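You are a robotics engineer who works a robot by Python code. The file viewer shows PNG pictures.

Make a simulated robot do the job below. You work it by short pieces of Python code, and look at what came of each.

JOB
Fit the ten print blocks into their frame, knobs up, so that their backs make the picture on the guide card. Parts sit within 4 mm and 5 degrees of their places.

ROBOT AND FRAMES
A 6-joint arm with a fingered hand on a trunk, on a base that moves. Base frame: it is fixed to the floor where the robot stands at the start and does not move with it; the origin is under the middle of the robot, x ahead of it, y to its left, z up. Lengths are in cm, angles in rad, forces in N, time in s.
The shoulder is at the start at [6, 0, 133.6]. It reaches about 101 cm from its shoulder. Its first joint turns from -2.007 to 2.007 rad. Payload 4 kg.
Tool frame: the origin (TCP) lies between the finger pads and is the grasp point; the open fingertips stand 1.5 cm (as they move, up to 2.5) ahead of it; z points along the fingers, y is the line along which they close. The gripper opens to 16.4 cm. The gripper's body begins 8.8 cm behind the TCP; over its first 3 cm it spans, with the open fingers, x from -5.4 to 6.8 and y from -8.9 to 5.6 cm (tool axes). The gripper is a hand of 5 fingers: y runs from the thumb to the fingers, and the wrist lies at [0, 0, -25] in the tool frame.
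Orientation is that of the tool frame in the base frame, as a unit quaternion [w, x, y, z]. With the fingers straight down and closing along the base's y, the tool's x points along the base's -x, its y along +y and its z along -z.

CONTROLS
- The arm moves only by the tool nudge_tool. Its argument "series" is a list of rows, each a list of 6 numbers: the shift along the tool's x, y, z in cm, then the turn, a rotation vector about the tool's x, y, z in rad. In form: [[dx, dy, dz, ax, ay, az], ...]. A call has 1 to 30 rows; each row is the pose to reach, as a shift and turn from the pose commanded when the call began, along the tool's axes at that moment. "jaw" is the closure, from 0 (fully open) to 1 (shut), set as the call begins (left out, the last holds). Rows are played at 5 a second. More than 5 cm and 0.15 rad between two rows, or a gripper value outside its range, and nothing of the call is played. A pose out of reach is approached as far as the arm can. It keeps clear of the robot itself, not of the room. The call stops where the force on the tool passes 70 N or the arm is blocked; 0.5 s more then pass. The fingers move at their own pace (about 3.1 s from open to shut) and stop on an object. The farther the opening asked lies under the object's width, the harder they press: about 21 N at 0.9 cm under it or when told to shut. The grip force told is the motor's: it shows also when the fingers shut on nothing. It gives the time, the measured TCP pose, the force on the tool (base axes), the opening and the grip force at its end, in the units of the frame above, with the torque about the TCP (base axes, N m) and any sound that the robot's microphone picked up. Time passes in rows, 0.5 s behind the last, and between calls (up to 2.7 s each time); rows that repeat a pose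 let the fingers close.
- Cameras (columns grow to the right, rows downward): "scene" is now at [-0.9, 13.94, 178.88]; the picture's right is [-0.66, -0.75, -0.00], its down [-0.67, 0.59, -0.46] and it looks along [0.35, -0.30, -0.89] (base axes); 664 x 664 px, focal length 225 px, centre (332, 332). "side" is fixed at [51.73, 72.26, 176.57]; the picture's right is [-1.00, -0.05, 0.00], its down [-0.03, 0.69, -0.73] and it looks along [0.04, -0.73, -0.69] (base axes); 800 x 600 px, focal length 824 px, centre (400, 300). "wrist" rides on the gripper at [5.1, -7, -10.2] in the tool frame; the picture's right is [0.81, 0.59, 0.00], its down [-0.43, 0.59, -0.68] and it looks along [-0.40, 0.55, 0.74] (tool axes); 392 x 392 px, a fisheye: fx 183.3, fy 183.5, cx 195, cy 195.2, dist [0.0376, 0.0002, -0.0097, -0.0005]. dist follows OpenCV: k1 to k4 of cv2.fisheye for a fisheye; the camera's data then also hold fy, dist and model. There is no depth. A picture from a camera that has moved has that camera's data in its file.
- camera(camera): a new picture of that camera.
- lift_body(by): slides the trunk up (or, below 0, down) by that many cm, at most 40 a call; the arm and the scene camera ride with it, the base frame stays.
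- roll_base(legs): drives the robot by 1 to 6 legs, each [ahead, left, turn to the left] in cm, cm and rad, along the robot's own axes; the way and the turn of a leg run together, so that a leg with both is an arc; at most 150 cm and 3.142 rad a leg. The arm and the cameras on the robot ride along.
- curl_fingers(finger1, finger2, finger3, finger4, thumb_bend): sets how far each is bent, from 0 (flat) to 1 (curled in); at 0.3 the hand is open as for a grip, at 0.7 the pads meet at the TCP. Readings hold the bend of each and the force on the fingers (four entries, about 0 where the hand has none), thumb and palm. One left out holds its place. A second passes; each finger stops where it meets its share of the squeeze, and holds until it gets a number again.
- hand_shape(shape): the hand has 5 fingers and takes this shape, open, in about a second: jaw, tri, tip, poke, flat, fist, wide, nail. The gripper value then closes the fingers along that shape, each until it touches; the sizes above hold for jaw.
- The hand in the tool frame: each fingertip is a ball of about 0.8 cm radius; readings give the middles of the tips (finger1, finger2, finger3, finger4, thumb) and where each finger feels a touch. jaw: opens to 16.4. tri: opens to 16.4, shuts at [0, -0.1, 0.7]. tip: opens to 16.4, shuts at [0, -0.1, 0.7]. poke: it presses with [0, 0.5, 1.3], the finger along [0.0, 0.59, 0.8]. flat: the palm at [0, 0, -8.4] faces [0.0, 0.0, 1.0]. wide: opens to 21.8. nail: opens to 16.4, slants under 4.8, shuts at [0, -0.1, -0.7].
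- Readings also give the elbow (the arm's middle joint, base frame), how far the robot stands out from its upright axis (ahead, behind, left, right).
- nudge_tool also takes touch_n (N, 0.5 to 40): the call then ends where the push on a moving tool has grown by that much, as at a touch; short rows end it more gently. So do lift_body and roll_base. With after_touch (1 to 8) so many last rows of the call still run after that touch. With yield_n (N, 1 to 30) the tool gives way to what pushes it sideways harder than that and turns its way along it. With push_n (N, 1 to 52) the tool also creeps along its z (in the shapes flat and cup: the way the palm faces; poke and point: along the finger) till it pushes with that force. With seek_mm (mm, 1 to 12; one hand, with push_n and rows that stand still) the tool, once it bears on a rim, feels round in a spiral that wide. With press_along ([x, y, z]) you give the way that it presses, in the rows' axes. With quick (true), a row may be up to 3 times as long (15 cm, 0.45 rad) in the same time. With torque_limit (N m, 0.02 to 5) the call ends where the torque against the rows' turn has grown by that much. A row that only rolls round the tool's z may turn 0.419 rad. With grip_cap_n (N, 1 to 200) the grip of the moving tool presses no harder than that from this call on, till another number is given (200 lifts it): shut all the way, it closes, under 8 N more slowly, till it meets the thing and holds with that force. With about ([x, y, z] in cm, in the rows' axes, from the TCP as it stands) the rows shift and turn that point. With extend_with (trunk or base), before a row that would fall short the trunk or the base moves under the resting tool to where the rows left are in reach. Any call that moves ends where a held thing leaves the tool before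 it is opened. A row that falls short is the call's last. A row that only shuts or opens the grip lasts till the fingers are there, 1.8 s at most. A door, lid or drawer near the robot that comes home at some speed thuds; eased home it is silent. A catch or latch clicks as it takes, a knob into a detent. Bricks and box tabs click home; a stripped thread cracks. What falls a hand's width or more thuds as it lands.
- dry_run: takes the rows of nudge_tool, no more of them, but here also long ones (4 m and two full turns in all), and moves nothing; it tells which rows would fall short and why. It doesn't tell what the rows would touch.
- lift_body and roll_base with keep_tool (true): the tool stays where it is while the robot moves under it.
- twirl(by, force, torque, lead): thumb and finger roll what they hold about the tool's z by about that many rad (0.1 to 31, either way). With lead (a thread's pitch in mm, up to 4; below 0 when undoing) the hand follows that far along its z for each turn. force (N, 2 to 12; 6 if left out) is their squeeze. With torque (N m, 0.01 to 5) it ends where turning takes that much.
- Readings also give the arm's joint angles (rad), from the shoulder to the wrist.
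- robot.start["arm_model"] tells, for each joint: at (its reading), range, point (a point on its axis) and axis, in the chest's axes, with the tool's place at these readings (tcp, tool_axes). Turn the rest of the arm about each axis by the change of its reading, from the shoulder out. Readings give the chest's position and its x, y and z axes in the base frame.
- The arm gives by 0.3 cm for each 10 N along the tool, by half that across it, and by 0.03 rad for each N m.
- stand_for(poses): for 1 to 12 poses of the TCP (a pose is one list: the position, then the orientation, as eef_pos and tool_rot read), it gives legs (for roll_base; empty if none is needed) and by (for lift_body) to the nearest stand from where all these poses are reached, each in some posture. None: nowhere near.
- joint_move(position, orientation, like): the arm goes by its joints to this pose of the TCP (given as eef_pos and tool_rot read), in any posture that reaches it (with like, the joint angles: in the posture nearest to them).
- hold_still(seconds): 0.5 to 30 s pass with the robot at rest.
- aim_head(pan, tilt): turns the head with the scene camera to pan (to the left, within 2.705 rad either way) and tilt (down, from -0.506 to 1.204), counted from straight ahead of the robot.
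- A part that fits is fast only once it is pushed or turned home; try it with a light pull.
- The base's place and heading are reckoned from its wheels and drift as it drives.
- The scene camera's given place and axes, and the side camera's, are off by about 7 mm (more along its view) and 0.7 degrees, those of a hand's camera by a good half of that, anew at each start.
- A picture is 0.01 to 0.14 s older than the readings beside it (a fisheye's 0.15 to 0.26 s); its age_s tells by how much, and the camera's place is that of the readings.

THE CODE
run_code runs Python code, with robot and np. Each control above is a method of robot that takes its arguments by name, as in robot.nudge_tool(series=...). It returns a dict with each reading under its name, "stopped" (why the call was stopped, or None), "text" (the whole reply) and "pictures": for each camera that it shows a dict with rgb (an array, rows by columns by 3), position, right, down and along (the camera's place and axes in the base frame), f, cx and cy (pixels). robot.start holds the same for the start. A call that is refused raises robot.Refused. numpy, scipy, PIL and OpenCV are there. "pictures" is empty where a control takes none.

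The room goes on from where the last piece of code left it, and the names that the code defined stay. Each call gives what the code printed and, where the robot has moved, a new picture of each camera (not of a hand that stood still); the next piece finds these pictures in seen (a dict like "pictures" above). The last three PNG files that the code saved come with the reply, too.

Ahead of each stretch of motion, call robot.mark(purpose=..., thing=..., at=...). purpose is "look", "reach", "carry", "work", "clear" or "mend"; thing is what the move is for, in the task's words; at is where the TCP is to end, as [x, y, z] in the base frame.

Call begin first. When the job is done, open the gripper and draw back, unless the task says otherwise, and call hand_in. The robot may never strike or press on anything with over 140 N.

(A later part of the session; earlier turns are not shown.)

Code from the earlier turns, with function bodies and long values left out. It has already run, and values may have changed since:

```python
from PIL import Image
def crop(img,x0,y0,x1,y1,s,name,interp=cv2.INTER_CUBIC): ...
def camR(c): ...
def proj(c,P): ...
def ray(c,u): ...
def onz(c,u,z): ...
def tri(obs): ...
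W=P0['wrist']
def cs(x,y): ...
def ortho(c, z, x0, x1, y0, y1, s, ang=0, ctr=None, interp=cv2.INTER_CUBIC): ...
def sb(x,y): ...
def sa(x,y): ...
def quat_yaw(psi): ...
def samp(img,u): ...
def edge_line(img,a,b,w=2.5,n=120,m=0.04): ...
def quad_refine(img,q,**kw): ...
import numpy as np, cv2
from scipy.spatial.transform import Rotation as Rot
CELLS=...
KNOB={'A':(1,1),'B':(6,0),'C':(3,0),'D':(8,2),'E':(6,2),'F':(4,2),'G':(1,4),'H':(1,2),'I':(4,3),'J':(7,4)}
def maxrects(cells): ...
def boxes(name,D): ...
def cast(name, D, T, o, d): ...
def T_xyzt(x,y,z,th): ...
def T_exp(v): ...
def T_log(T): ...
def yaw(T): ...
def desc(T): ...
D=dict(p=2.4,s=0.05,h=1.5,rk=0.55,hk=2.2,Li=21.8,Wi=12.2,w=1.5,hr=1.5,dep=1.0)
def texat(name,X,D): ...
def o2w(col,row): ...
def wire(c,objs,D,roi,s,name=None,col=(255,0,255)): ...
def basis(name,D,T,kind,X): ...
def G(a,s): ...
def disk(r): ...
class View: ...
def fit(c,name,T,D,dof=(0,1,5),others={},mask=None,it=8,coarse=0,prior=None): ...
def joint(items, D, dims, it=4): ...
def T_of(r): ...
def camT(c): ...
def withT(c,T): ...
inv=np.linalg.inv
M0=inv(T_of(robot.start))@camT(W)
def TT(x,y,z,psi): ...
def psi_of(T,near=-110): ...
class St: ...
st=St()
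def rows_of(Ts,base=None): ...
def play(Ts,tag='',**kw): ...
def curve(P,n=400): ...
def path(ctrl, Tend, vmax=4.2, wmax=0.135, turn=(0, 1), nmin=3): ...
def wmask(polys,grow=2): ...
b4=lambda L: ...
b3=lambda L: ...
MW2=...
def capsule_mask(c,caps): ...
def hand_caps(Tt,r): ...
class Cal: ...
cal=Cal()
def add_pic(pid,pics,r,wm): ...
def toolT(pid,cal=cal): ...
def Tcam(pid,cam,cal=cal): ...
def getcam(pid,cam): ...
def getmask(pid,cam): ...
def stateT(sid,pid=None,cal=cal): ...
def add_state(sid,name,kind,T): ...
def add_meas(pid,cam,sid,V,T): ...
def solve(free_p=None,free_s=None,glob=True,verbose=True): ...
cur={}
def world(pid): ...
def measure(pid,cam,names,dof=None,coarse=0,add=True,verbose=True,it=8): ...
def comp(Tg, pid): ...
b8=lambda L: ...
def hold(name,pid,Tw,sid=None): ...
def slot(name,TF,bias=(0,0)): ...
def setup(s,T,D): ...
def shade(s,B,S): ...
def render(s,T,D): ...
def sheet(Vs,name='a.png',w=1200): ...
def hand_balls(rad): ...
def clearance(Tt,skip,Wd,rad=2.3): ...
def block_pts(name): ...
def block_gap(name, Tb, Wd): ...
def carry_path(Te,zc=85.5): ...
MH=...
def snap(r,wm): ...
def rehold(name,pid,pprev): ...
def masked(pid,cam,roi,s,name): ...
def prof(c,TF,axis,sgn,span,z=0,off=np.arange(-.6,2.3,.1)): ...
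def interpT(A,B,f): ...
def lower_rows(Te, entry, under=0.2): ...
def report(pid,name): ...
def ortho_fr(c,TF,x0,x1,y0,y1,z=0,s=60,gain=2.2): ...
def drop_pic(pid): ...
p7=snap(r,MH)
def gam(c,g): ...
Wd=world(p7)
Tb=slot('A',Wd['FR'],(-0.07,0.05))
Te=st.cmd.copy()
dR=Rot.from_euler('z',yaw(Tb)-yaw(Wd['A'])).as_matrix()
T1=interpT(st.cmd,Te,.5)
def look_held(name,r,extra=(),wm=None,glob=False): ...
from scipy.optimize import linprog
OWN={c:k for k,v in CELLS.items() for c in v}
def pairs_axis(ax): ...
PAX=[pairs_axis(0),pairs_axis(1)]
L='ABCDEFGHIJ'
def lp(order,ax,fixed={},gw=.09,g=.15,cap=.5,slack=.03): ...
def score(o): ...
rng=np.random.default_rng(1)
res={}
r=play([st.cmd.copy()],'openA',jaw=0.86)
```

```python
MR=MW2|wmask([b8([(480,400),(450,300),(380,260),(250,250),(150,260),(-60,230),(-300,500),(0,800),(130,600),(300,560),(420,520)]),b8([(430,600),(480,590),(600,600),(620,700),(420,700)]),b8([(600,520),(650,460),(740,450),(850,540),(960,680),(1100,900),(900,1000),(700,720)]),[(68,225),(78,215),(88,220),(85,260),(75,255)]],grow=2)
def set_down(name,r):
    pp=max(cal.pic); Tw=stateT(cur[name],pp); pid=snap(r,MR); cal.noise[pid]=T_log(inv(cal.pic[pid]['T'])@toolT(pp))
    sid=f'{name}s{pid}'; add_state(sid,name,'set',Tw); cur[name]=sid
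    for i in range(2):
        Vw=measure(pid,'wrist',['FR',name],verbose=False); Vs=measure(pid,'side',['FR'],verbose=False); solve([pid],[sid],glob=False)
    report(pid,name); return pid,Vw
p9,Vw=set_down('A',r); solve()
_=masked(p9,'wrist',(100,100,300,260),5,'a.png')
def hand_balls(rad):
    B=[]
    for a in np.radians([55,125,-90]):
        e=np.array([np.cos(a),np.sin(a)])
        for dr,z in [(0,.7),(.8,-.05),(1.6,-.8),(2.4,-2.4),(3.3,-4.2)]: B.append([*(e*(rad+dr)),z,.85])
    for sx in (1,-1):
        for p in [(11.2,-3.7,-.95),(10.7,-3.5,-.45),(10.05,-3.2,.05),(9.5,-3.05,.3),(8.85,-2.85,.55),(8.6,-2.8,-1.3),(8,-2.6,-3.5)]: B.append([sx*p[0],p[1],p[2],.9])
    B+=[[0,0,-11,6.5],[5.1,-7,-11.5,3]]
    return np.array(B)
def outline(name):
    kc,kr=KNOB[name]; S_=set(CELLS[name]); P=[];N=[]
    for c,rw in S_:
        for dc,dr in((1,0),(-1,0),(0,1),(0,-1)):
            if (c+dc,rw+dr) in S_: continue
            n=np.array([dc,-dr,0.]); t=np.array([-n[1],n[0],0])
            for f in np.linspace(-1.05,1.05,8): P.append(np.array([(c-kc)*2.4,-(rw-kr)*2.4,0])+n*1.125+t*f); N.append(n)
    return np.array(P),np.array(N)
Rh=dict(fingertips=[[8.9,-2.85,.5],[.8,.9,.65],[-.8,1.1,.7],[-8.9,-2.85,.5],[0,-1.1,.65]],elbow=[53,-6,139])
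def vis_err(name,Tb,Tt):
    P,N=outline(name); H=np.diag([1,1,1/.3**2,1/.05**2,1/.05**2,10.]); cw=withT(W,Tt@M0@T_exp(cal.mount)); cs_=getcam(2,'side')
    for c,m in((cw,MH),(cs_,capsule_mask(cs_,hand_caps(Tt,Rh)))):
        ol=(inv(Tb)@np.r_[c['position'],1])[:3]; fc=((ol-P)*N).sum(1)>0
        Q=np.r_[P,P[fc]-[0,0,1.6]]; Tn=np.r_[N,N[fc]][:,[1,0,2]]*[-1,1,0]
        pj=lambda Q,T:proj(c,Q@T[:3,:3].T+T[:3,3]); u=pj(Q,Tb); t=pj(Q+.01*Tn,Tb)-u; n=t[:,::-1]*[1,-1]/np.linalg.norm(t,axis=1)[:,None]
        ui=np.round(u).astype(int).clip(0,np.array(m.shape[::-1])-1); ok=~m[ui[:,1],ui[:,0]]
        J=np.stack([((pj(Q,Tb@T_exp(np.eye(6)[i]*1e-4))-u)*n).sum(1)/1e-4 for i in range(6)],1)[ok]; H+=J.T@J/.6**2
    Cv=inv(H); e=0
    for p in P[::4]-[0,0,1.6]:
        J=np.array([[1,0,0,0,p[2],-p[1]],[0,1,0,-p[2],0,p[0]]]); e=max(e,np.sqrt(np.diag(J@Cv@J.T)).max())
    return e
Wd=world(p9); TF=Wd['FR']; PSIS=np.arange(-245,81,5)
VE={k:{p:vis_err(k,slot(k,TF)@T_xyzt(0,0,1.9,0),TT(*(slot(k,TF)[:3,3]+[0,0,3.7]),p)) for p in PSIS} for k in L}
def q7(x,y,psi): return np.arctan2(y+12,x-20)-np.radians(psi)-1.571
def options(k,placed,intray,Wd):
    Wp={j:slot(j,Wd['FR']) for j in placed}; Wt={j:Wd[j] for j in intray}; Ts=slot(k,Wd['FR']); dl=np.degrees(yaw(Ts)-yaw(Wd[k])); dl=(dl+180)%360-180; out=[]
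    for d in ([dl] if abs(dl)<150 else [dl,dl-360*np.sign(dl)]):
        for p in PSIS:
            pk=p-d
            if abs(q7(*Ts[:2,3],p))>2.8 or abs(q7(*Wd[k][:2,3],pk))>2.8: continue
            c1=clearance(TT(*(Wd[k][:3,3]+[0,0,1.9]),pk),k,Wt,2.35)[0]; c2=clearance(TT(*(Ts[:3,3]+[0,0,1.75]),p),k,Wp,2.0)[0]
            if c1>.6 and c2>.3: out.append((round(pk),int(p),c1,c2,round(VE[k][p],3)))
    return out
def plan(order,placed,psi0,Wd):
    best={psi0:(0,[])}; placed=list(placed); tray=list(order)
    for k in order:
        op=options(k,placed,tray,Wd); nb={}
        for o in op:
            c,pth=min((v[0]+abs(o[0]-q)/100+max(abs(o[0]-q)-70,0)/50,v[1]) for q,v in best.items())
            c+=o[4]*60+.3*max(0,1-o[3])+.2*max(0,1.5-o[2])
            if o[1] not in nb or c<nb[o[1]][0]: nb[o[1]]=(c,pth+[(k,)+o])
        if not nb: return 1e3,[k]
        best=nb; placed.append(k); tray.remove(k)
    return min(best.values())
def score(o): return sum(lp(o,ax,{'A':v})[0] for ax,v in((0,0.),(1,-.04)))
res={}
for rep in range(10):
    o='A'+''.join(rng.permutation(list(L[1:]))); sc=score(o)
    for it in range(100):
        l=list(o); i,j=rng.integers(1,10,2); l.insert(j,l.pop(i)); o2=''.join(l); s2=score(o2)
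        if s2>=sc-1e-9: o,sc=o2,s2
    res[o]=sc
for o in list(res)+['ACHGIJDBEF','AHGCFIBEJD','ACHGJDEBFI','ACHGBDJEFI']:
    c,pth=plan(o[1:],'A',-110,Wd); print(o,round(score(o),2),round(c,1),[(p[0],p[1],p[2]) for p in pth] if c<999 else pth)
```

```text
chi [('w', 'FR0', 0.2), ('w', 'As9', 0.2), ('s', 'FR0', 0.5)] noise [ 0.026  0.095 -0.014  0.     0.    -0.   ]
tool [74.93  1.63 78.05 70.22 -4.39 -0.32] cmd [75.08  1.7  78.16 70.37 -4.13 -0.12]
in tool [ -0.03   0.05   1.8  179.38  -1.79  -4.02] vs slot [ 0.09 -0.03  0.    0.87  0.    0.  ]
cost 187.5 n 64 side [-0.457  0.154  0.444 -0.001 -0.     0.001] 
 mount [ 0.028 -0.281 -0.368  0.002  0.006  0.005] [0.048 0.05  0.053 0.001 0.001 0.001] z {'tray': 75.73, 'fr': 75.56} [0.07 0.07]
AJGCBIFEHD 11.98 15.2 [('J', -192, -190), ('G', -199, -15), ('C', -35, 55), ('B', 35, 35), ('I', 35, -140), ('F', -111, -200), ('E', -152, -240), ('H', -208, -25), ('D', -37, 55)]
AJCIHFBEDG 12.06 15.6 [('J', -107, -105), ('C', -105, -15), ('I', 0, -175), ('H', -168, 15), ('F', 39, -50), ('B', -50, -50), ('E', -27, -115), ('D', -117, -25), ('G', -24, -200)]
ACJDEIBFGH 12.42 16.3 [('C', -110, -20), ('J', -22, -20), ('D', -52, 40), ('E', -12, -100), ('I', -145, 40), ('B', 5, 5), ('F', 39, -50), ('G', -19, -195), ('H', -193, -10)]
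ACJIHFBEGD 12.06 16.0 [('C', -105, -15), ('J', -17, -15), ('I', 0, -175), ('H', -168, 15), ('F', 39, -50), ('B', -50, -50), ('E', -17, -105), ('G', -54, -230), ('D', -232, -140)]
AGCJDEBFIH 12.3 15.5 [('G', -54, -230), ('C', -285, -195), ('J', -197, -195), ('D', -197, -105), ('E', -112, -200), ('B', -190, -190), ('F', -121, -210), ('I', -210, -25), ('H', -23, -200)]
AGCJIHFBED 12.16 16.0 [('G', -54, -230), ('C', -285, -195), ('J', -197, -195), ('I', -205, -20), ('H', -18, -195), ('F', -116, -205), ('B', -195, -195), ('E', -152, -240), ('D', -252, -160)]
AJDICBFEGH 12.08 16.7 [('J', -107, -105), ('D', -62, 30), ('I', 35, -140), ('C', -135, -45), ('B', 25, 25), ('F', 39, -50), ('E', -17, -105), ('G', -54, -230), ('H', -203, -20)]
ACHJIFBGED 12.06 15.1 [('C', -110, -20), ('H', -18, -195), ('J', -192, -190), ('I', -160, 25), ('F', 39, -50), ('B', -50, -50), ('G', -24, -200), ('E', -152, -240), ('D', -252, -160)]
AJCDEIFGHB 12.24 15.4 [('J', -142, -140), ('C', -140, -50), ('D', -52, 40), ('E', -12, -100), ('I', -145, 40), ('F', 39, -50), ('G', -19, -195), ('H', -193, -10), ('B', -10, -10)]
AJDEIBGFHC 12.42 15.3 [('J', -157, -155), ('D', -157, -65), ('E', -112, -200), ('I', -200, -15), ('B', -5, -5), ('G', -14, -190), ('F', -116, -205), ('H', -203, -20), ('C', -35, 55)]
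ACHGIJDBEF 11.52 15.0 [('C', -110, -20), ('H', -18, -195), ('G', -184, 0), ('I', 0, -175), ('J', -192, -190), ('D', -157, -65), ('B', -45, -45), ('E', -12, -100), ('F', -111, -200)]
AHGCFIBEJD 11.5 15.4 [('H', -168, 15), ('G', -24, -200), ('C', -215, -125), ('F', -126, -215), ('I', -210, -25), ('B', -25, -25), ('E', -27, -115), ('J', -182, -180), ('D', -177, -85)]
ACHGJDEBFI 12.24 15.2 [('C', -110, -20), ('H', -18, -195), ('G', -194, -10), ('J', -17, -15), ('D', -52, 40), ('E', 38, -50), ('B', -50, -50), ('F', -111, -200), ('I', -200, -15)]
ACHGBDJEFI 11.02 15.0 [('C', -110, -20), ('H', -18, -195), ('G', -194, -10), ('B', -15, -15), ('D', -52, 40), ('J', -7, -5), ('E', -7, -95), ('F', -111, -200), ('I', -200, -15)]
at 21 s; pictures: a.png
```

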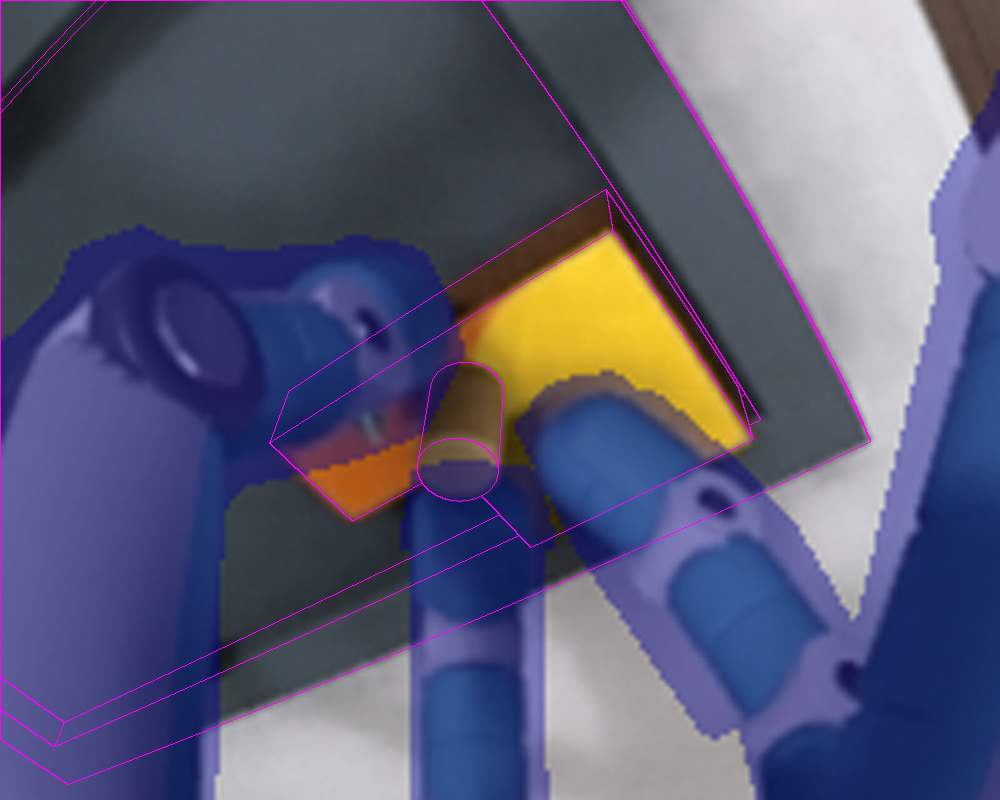

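```python
NAME={'A':'print block with the yellow sun','B':'pink and cream L print block','C':'orange and red T print block','D':'blue print block with the spiral centre','E':'cream and teal L print block','F':'small corner print block','G':'red and pink U print block','H':'long leaf print block','I':'pink and green P print block','J':'long blue L print block'}
ORDER='ACHGJDEBFI'; placed=['A']
def fl(p): return [round(float(v),1) for v in p]
def reach_path(Te,zc=84.0):
    s=st.cmd[:3,3]; e=Te[:3,3]; up=lambda p,z:np.array([p[0],p[1],z])
    return path([up(s,s[2]+3),up(s,zc),up(s*.7+e*.3,zc+.5),up(s*.3+e*.7,zc+.5),up(e*.95+s*.05,zc)],Te,turn=(.09,.95),vmax=4.3)
def go_hover(k,psi,prev):
    Wd=world(max(cal.pic)); p=Wd[k][:3,3]; Te=TT(p[0],p[1],p[2]+1.95+3.3,psi); Te[:3,3]+=st.off_tray; Ts=reach_path(Te)
    print(len(Ts),'rows; least gap',min(clearance(T,None,Wd,2.0) for T in Ts[1:]),'first',Ts[0][:3,3].round(2)-st.cmd[:3,3].round(2),Ts[1][:3,3].round(2)-st.cmd[:3,3].round(2))
    d=robot.dry_run(series=rows_of(Ts)[-1:]); assert 'every row is in reach' in d['text'],d['text']
    robot.mark(purpose='reach',thing=NAME[k],at=fl(p+[0,0,1.95]))
    return play(Ts,'hover'+k,jaw=0.84)
for ax,v in((0,.07),(1,-.02)):
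    _,x,pl=lp(ORDER,ax,{'A':v}); print('   ',' '.join(f'{k}:{x[k]:+.2f}/{pl[k]:.2f}' for k in ORDER))
print(plan(ORDER[1:],'A',-110,world(p9)))
# tie the tracked command to the measured tool
def retie(pid):
    T=toolT(pid); st.cmd=T.copy(); cal.pic[pid]['cmd']=T.copy()
retie(p9); st.off_tray=np.array([-.15,.25,0])
r=go_hover('C',-110,'A')
```

```text
A:+0.07/0.50 C:-0.05/0.50 H:+0.06/0.50 G:-0.06/0.30 J:+0.06/0.50 D:+0.06/0.50 E:+0.18/0.50 B:+0.18/0.41 F:+0.20/0.42 I:+0.18/0.42
    A:-0.02/0.50 C:+0.06/0.26 H:+0.10/0.50 G:-0.06/0.34 J:-0.06/0.50 D:-0.18/0.30 E:-0.18/0.50 B:+0.06/0.42 F:+0.18/0.50 I:+0.20/0.34
(np.float64(15.248), [('C', -110, -20, 1.72, 0.55, np.float64(0.022)), ('H', -18, -195, 2.01, 0.44, np.float64(0.028)), ('G', -194, -10, 5.42, 0.87, np.float64(0.021)), ('J', -17, -15, 8.88, 8.05, np.float64(0.022)), ('D', -52, 40, 1.87, 1.59, np.float64(0.02)), ('E', 38, -50, 2.64, 1.09, np.float64(0.038)), ('B', -50, -50, 13.53, 2.05, np.float64(0.024)), ('F', -111, -200, 2.83, 1.38, np.float64(0.033)), ('I', -200, -15, 28.66, 0.78, np.float64(0.021))])
15 rows; least gap (1.93, 'C', 5) first [-0.01 -0.03  1.89] [-0.47 -1.52  4.9 ]
hoverC t 25.5 stop None pos [59.73, -47.26, 80.72] err [ 0.01 -0.09 -0.26] [ 0.29 -0.22  0.21] F [-0.5, -1.1, 0.1] w 2.54 gf 0.1
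at 26 s; pictures: scene, wrist, side
```

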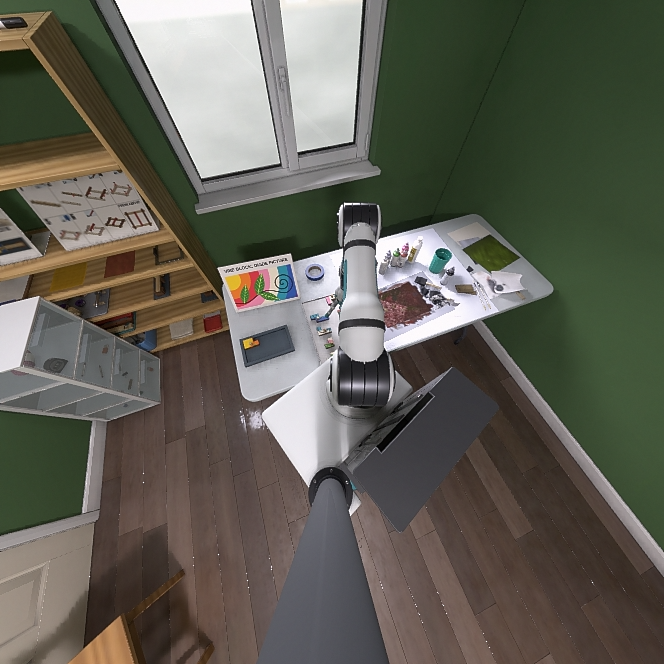

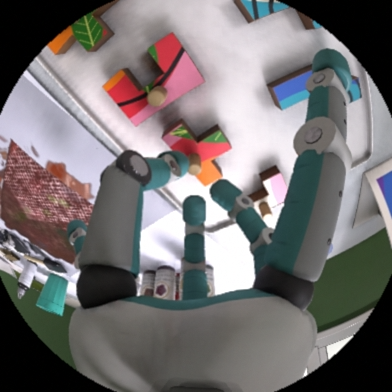

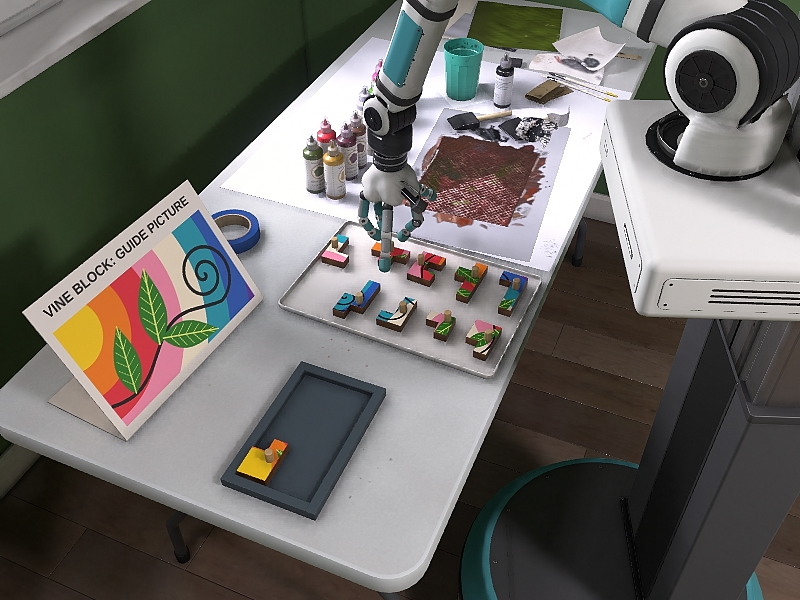

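```python
def visible(pid,k,cam='wrist'):
    c=getcam(pid,cam); m=getmask(pid,cam); P,_=outline(k); T=stateT(cur[k],pid); u=np.round(proj(c,P@T[:3,:3].T+T[:3,3])).astype(int)
    ins=(u>=2).all(1)&(u<np.array(m.shape[::-1])-2).all(1); u=u[ins]; return (~m[u[:,1],u[:,0]]).sum()/len(P)
def frame_state(pid):
    Wd=world(pid)
    for k in placed: print('  ',k,'vs slot',desc(inv(slot(k,Wd['FR']))@Wd[k])[[0,1,3]])
def look_hover(k,r):
    pid=snap(r,MR); Wd=world(pid); tp=toolT(pid)[:3,3]
    near=[j for j in L if j not in placed and (j==k or (np.linalg.norm(Wd[j][:2,3]-tp[:2])<17 and visible(pid,j)>.45))]
    Vs=measure(pid,'side',['FR']+[j for j in L if visible(pid,j,'side')>.6 and (j in placed or j in near)],coarse=1)
    Vw=measure(pid,'wrist',near,coarse=2); solve()
    print('chi',[(m['cam'][0],m['sid'],round(m['chi'],1)) for m in cal.meas if m['pid']==pid],'noise',cal.noise[pid].round(3))
    print('tool',desc(toolT(pid)),'cmd',desc(st.cmd),k,desc(world(pid)[k])); frame_state(pid)
    return pid,Vw,Vs
pH,Vw,Vs=look_hover('C',r)
_=wire(getcam(pH,'wrist'),world(pH),D,(80,20,320,240),4,'a.png')
Image.fromarray(ortho_fr(getcam(pH,'side'),world(pH)['FR'],-13.5,13.5,-8.5,8.5,s=45,gain=1.6)).save('b.png')
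```

```text
10 side FR [  70.11   -4.28   75.56 -110.14    0.      0.  ] d [-0.  0.  0.] -0.01 rms 1.8 n 15249
10 side A [  74.8     1.57   76.26 -109.4     0.      0.  ] d [ 0.02 -0.01  0.  ] -0.14 rms 3.8 n 1925
10 side D [ 64.53 -32.91  75.73 157.42   0.     0.  ] d [-0.    0.01  0.  ] -0.03 rms 3.3 n 1439
10 side G [ 54.05 -43.81  75.73  65.54   0.     0.  ] d [-0. -0.  0.] 0.03 rms 3.8 n 1310
10 wrist C [ 59.85 -47.13  75.73 159.58   0.     0.  ] d [-0.01  0.29  0.  ] -0.01 rms 3.0 n 2787
10 wrist D [ 64.54 -32.53  75.73 157.74   0.     0.  ] d [0.01 0.4  0.  ] 0.29 rms 4.0 n 1711
10 wrist G [ 54.02 -43.46  75.73  65.54   0.     0.  ] d [-0.03  0.34  0.  ] 0.03 rms 2.8 n 5177
cost 231.9 n 71 side [-0.593  0.191  0.401 -0.001  0.001  0.002] 
 mount [ 0.07  -0.252 -0.345  0.002  0.005  0.006] [0.038 0.049 0.053 0.001 0.001 0.001] z {'tray': 75.74, 'fr': 75.56} [0.07 0.07]
chi [('s', 'FR0', 0.3), ('s', 'As9', 0.7), ('s', 'D0', 0.4), ('s', 'G0', 0.6), ('w', 'C0', 1.0), ('w', 'D0', 1.2), ('w', 'G0', 0.4)] noise [-0.247  0.065  0.028  0.    -0.002  0.   ]
tool [ 59.67 -47.42  80.71  70.07   0.04   0.16] cmd [ 59.72 -47.17  80.98  70.     0.     0.  ] C [ 59.86 -47.37  75.74 159.53   0.     0.  ]
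   A vs slot [ 0.09 -0.02  0.78]
at 26 s; pictures: a.png, b.png
```

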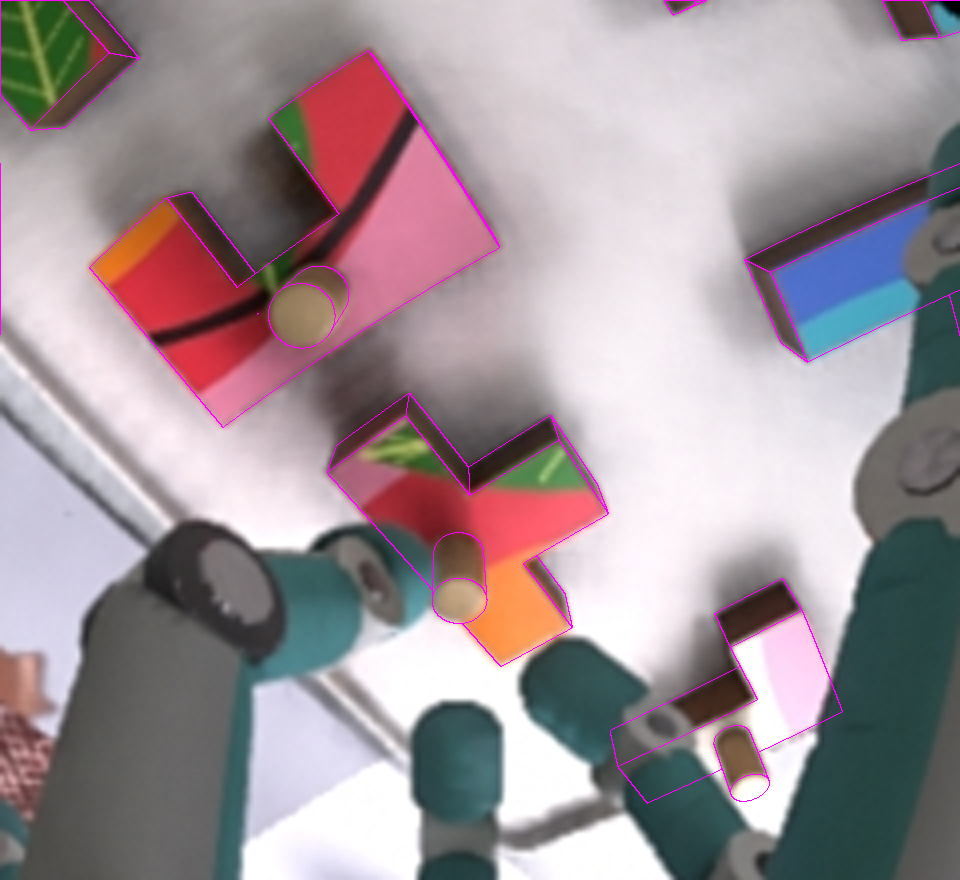

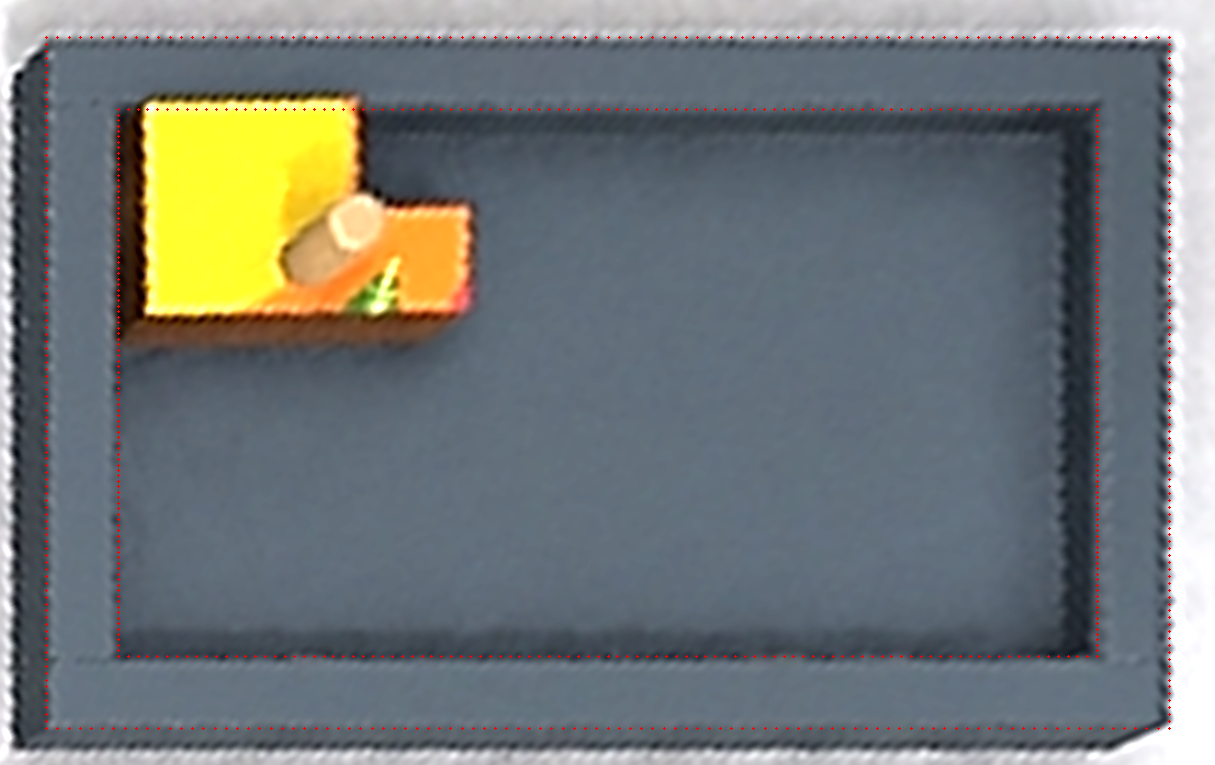

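```python
NOISE=np.array([.1,.1,.1,.002,.002,.002]); solve()
GW=0.10
def contacts(name):
    kc,kr=KNOB[name]; out=[]
    for c,rw in CELLS[name]:
        for dc,dr in((1,0),(-1,0),(0,1),(0,-1)):
            j=OWN.get((c+dc,rw+dr),'W')
            if j==name: continue
            n=np.array([dc,-dr,0.]); t=np.array([-n[1],n[0],0])
            for f in(-1.125,1.125): out.append((j,n,np.array([(c-kc)*2.4,-(rw-kr)*2.4,0])+n*1.125+t*f))
    return out
def gaps(name,Tb,Wd,zl=-1.6):
    out=[]; Ts=slot(name,Wd['FR'])
    for j,n,p in contacts(name):
        if j!='W' and j not in placed: continue
        Tn=Ts if j=='W' else Wd[j]@inv(slot(j,Wd['FR']))@Ts
        q=(inv(Tn)@Tb@np.r_[p[:2],zl,1])[:3]; out.append((float(n@(p-q))+(GW if j=='W' else .15),j,{(1,0):'R',(-1,0):'L',(0,1):'far',(0,-1):'near'}[tuple(n[:2].astype(int))]))
    return out
def gapsum(name,Tb,Wd):
    d={}
    for g,j,s in gaps(name,Tb,Wd): d[s+':'+j]=round(min(d.get(s+':'+j,9),g),2)
    return d
def offs(k,Wd): T=inv(slot(k,Wd['FR']))@Wd[k]; return np.array([T[0,3],T[1,3],yaw(T)])
def targets(name,Wd,cap=.22):
    Ts=slot(name,Wd['FR']); f=lambda v:np.array([g[0] for g in gaps(name,Ts@T_xyzt(v[0],v[1],0,v[2]),Wd)])
    g0=f([0,0,0]); J=np.stack([(f(np.eye(3)[i]*1e-3)-g0)/1e-3 for i in range(3)],1); isx=np.abs(J[:,0])>.5
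    fin=np.zeros(3)
    for ax in(0,1):
        s,x,pl=lp(ORDER,ax,{k:float(np.clip(offs(k,Wd)[ax],-.2,.2)) for k in placed},gw=GW)
        fin[ax]=x[name] if x else 0
    # variables x,y,th,mx,my,|dx|,|dy|,|th|
    A=[np.r_[-J[i],isx[i],~isx[i],0,0,0] for i in range(len(g0))]; b=list(g0)
    for i in range(3):
        for sg in(1,-1): row=np.zeros(8); row[i]=sg; row[5+i]=-1; A.append(row); b.append(sg*fin[i])
    s=linprog([0,0,0,-1,-1,.02,.02,.6],np.array(A,float),b,bounds=[(-.6,.6)]*2+[(-.03,.03)]+[(None,cap)]*2+[(0,None)]*3)
    return s.x[:3],fin,s.x[3:5]
def rel(name,Wd,v,h=0): return slot(name,Wd['FR'])@T_xyzt(v[0],v[1],h,v[2])
TIN=np.array([0,.07,1.8])
def grasp_and_carry(k,pid,psi_place,off_frame):
    Wd=world(pid); p=Wd[k][:3,3]; psi=psi_of(st.cmd); Tg=TT(p[0],p[1],p[2]+1.92,psi); Tg[:3,3]-=Tg[:3,:3]@[0,.07,0]
    Te=st.cmd.copy(); Te[:3,3]+=Tg[:3,3]-toolT(pid)[:3,3]; print('shift',(Te[:3,3]-st.cmd[:3,3]).round(2),'gap',clearance(Tg,k,Wd,2.15))
    assert np.linalg.norm(Te[:2,3]-st.cmd[:2,3])<.8
    st.off_tray=st.cmd[:3,3]-toolT(pid)[:3,3]
    Ts=[]
    for f,g in((.2,.7),(.55,1),(.85,1),(1,1)):
        T=interpT(st.cmd,Te,g); T[2,3]=st.cmd[2,3]+f*(Te[2,3]-st.cmd[2,3]); Ts.append(T)
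    r=play(Ts,'down'+k); assert r['stopped'] is None
    r=play([st.cmd.copy()],'close'+k,jaw=1.0,grip_cap_n=12); print(r['finger forces'],r['fingertips']); ff=r['finger forces']
    assert r['stopped'] is None and min(ff[1],ff[2],ff[4])>1.5 and .5<r['grip_width']<1.3
    Tt=toolT(pid).copy(); Tt[:3,3]=Tg[:3,3]; Tin=inv(Tt)@Wd[k]; Tin[:3,3]=TIN; st.Tin=Tin
    ent,fin,mg=targets(k,Wd); print('entry',ent.round(3),'final',fin.round(2),'margins',mg.round(2))
    Tg=rel(k,Wd,ent,2.45)@inv(Tin); dpsi=psi_of(Tt)-psi; pp=psi_of(Tg,psi_place)-dpsi
    Te=TT(*(Tg[:3,3]+off_frame),pp); Ts=carry_path(Te); Wo={j:T for j,T in Wd.items() if j!=k}
    print(len(Ts),'rows, psi',round(pp,1),'hand gap',min(clearance(T,k,Wo,1.3) for T in Ts),'block gap',min(block_gap(k,T@Tin,Wo) for T in Ts))
    robot.mark(purpose='carry',thing=NAME[k],at=fl(rel(k,Wd,fin)[:3,3]+[0,0,1.8]))
    r=play(Ts,'carry'+k); print(r['finger forces']); return r
st.off_frame=np.array([0,-.2,0])
r=grasp_and_carry('C',pH,-20,st.off_frame)
```

```text
cost 206.3 n 71 side [-0.558  0.19   0.403 -0.001  0.001  0.002] 
 mount [ 0.064 -0.262 -0.346  0.002  0.005  0.006] [0.047 0.052 0.057 0.001 0.001 0.001] z {'tray': 75.72, 'fr': 75.56} [0.07 0.07]
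shift [ 0.12  0.09 -3.05] gap (1.86, 'G', 12)
downC t 26.7 stop None pos [59.97, -47.2, 77.6] err [ 0.13 -0.12 -0.33] [ 0.29 -0.22  0.21] F [0.0, 0.3, 1.2] w 2.54 gf 0.0
closeC t 28.0 stop None pos [59.96, -47.2, 77.62] err [ 0.12 -0.12 -0.31] [ 0.29 -0.22  0.21] F [0.4, 0.6, 0.8] w 0.59 gf 7.4
[0.0, 2.9, 7.1, 0.1, 8.1, 0.0] [[11.07, -3.6, -0.83], [0.71, 0.91, 0.71], [-0.83, 1.19, 0.66], [-10.95, -3.6, -0.89], [0.01, -1.06, 0.67]]
entry [ 0.172 -0.009 -0.   ] final [-0.03  0.07  0.  ] margins [0.22 0.11]
17 rows, psi -19.7 hand gap (2.97, 'A', 2) block gap (1.46, 'A')
carryC t 32.5 stop None pos [75.56, -4.09, 80.51] err [ 0.16 -0.02 -0.  ] [ 0.3  -0.28  0.03] F [0.1, 0.3, 0.4] w 0.51 gf 8.5
[0.1, 3.5, 7.6, 0.0, 8.6, 0.0]
at 33 s; pictures: scene, wrist, side
```

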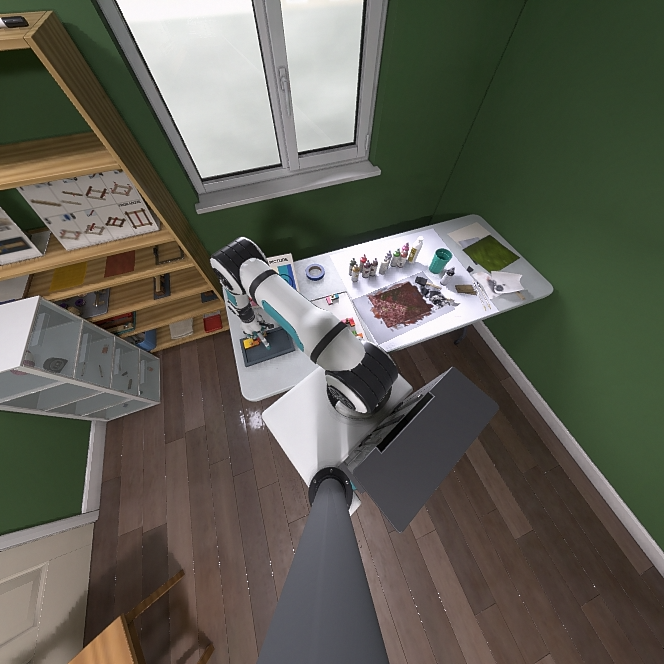

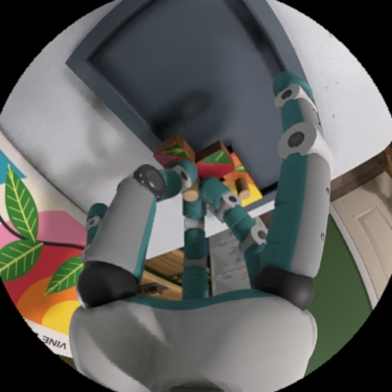

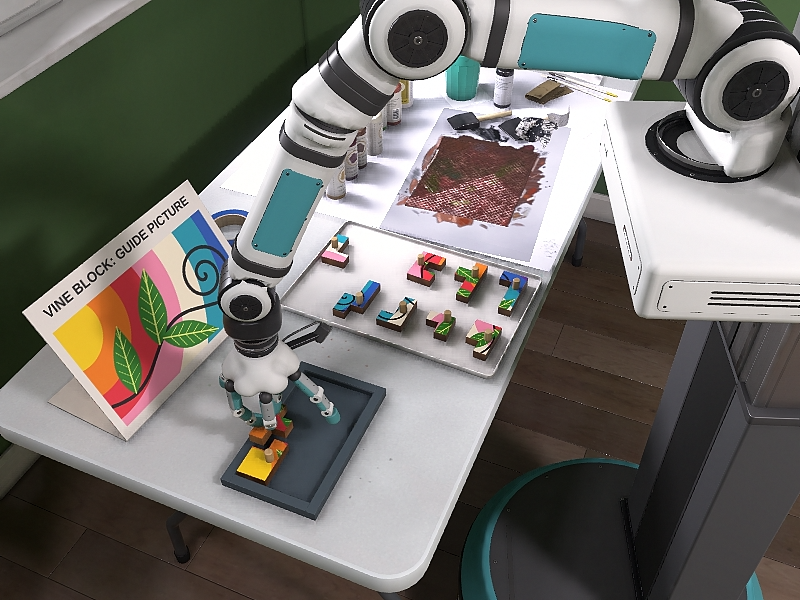

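```python
def look_held(name,r,first=False,glob=False,show=True):
    pp=max(cal.pic); pid=snap(r,MH)
    if first: hold(name,pid,toolT(pid)@st.Tin)
    else: rehold(name,pid,pp)
    ex=[j for j in placed if visible(pid,j)>.35]; exs=[j for j in placed if visible(pid,j,'side')>.5]
    for i in range(3 if first else 2):
        co=(i==0)
        if i==0: _=measure(pid,'wrist',['FR'],coarse=2,verbose=False); solve([pid],[],glob=False)
        Vw=measure(pid,'wrist',['FR',*ex,name],coarse=1.5*co,verbose=False); solve([pid],[cur[name]],glob=False)
        Vs=measure(pid,'side',['FR',*exs]+([name] if visible(pid,name,'side')>.12 else []),dof=(0,1,5),coarse=0,verbose=False)
        solve([pid],[cur[name]],glob=False)
    if glob: solve()
    report(pid,name); Wd=world(pid)
    print('wrist only',desc(inv(slot(name,Vw['FR'].T))@Vw[name].T),'sd',cal.sd[('s',cur[name])].round(3),'n',Vw[name].n,Vs[name].n if name in Vs else 0)
    print('gaps',gapsum(name,Wd[name],Wd))
    if show:
        cw=getcam(pid,'wrist'); a=wire(cw,Wd,D,(120,100,280,250),5); cs_=getcam(pid,'side'); u=proj(cs_,Wd[name][:3,3]).astype(int)
        b=wire(cs_,Wd,D,(u[0]-37,u[1]-35,u[0]+38,u[1]+40),10); Image.fromarray(np.concatenate([a,b],1)).save('a.png')
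    st.pid=pid; return pid,Vw,Vs
pid,Vw,Vs=look_held('C',r,first=True,glob=True); frame_state(pid)
sheet([Vw['C'],Vs['C']],'b.png')
Image.fromarray(ortho_fr(getcam(pid,'wrist'),world(pid)['FR'],-13.5,13.5,-8.5,8.5,s=50)).save('c.png')
```

```text
cost 239.4 n 77 side [-0.57   0.168  0.416 -0.001  0.001  0.002] 
 mount [ 0.067 -0.259 -0.338  0.002  0.005  0.006] [0.043 0.051 0.056 0.001 0.001 0.001] z {'tray': 75.71, 'fr': 75.55} [0.07 0.07]
chi [('w', 'FR0', 1.1), ('w', 'As9', 2.8), ('w', 'Ch11', 0.2), ('s', 'FR0', 0.3), ('s', 'As9', 0.8), ('s', 'Ch11', 0.3)] noise [ 0.019  0.067 -0.05  -0.001 -0.001 -0.   ]
tool [ 75.53  -4.01  80.52 160.25   0.47   0.22] cmd [ 75.4   -4.07  80.51 160.27   0.     0.  ]
in tool [ -0.23   0.16   1.86 -89.07  -2.86  -0.09] vs slot [ 0.16  0.41  2.4  -0.48  0.44  2.5 ]
wrist only [ 0.18  0.42  2.4  -0.45  0.45  2.53] sd [0.039 0.036 0.07  0.005 0.006 0.004] n 2499 1001
gaps {'L:A': 0.15, 'near:A': 0.45, 'far:W': -0.27}
   A vs slot [ 0.1  -0.01  0.83]
at 33 s; pictures: a.png, b.png, c.png
```

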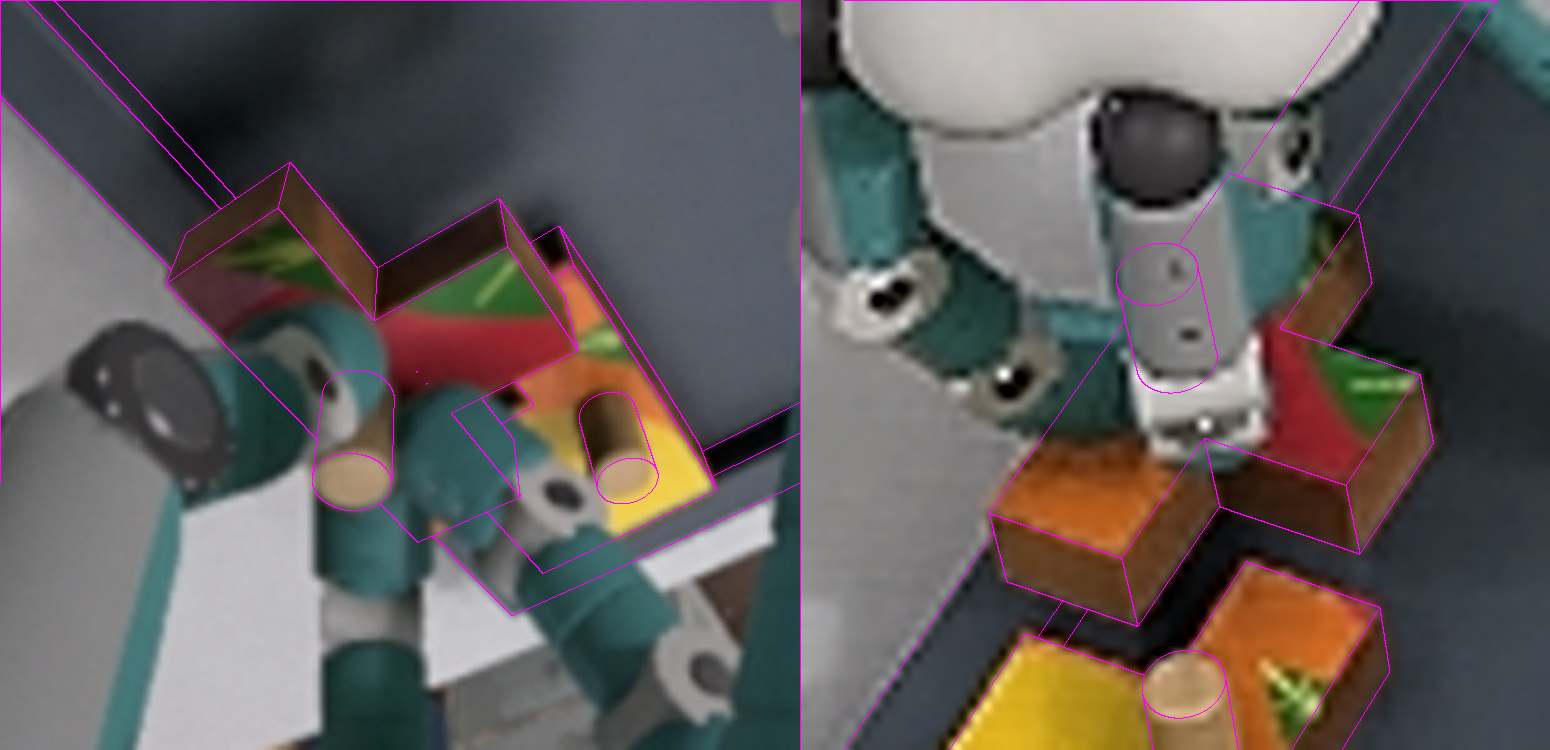

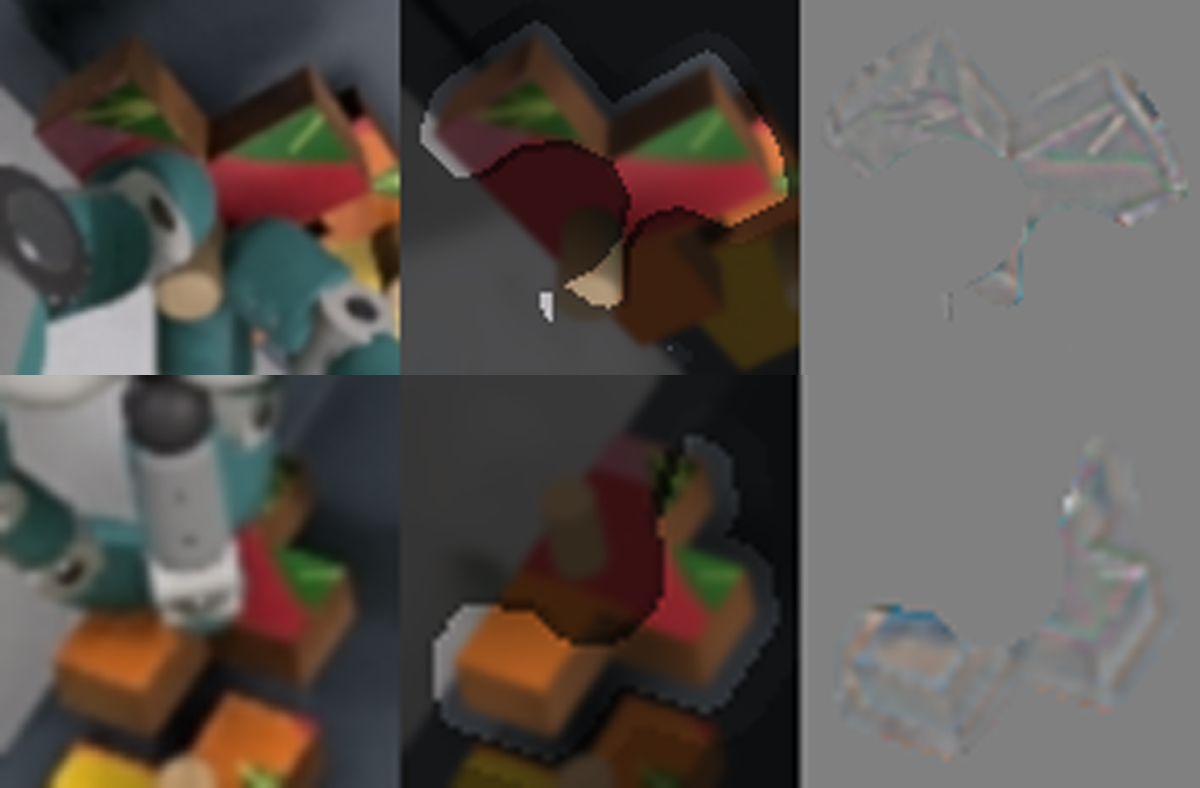

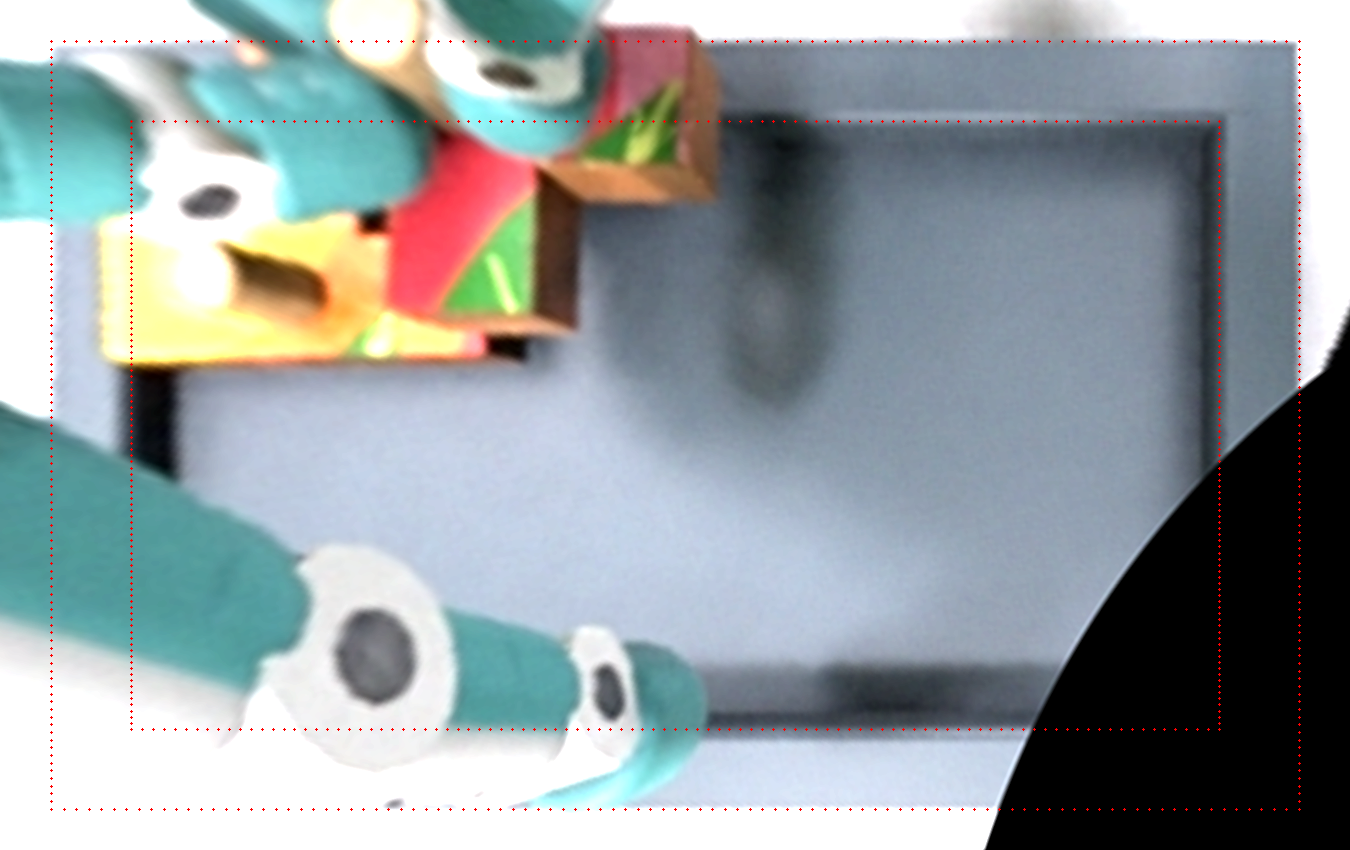

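```python
Vw=measure(pid,'wrist',['FR','A','C'],add=False); Wd=world(pid)
print(desc(inv(slot('A',Vw['FR'].T))@Vw['A'].T))
V6=measure(pid,'wrist',['A'],dof=range(6),add=False)
sheet([Vw['A'],Vw['FR']],'a.png')
m=[m for m in cal.meas if m['pid']==pid and m['sid']=='As9' and m['cam']=='wrist'][0]; print(m['x'].round(3))
```

```text
11 wrist FR [  70.16   -4.22   75.55 -110.16    0.      0.  ] d [-0.    0.02  0.  ] 0.04 rms 1.5 n 29450
11 wrist A [  74.83    1.47   76.25 -109.08    0.      0.  ] d [-0.03 -0.12  0.  ] 0.29 rms 4.1 n 1402
11 wrist C [  75.82   -3.94   78.66 -110.58    2.23   -1.33] d [-0. -0.  0.] 0.09 rms 3.2 n 2500
[0.24 0.02 0.   1.08 0.   0.  ]
11 wrist A [  74.83    1.48   76.24 -109.04    0.26   -0.64] d [-0.02 -0.11 -0.02] 0.34 rms 4.0 n 1412
[-0.013  0.002 -0.016 -0.005  0.008  0.001]
at 33 s; pictures: a.png
```

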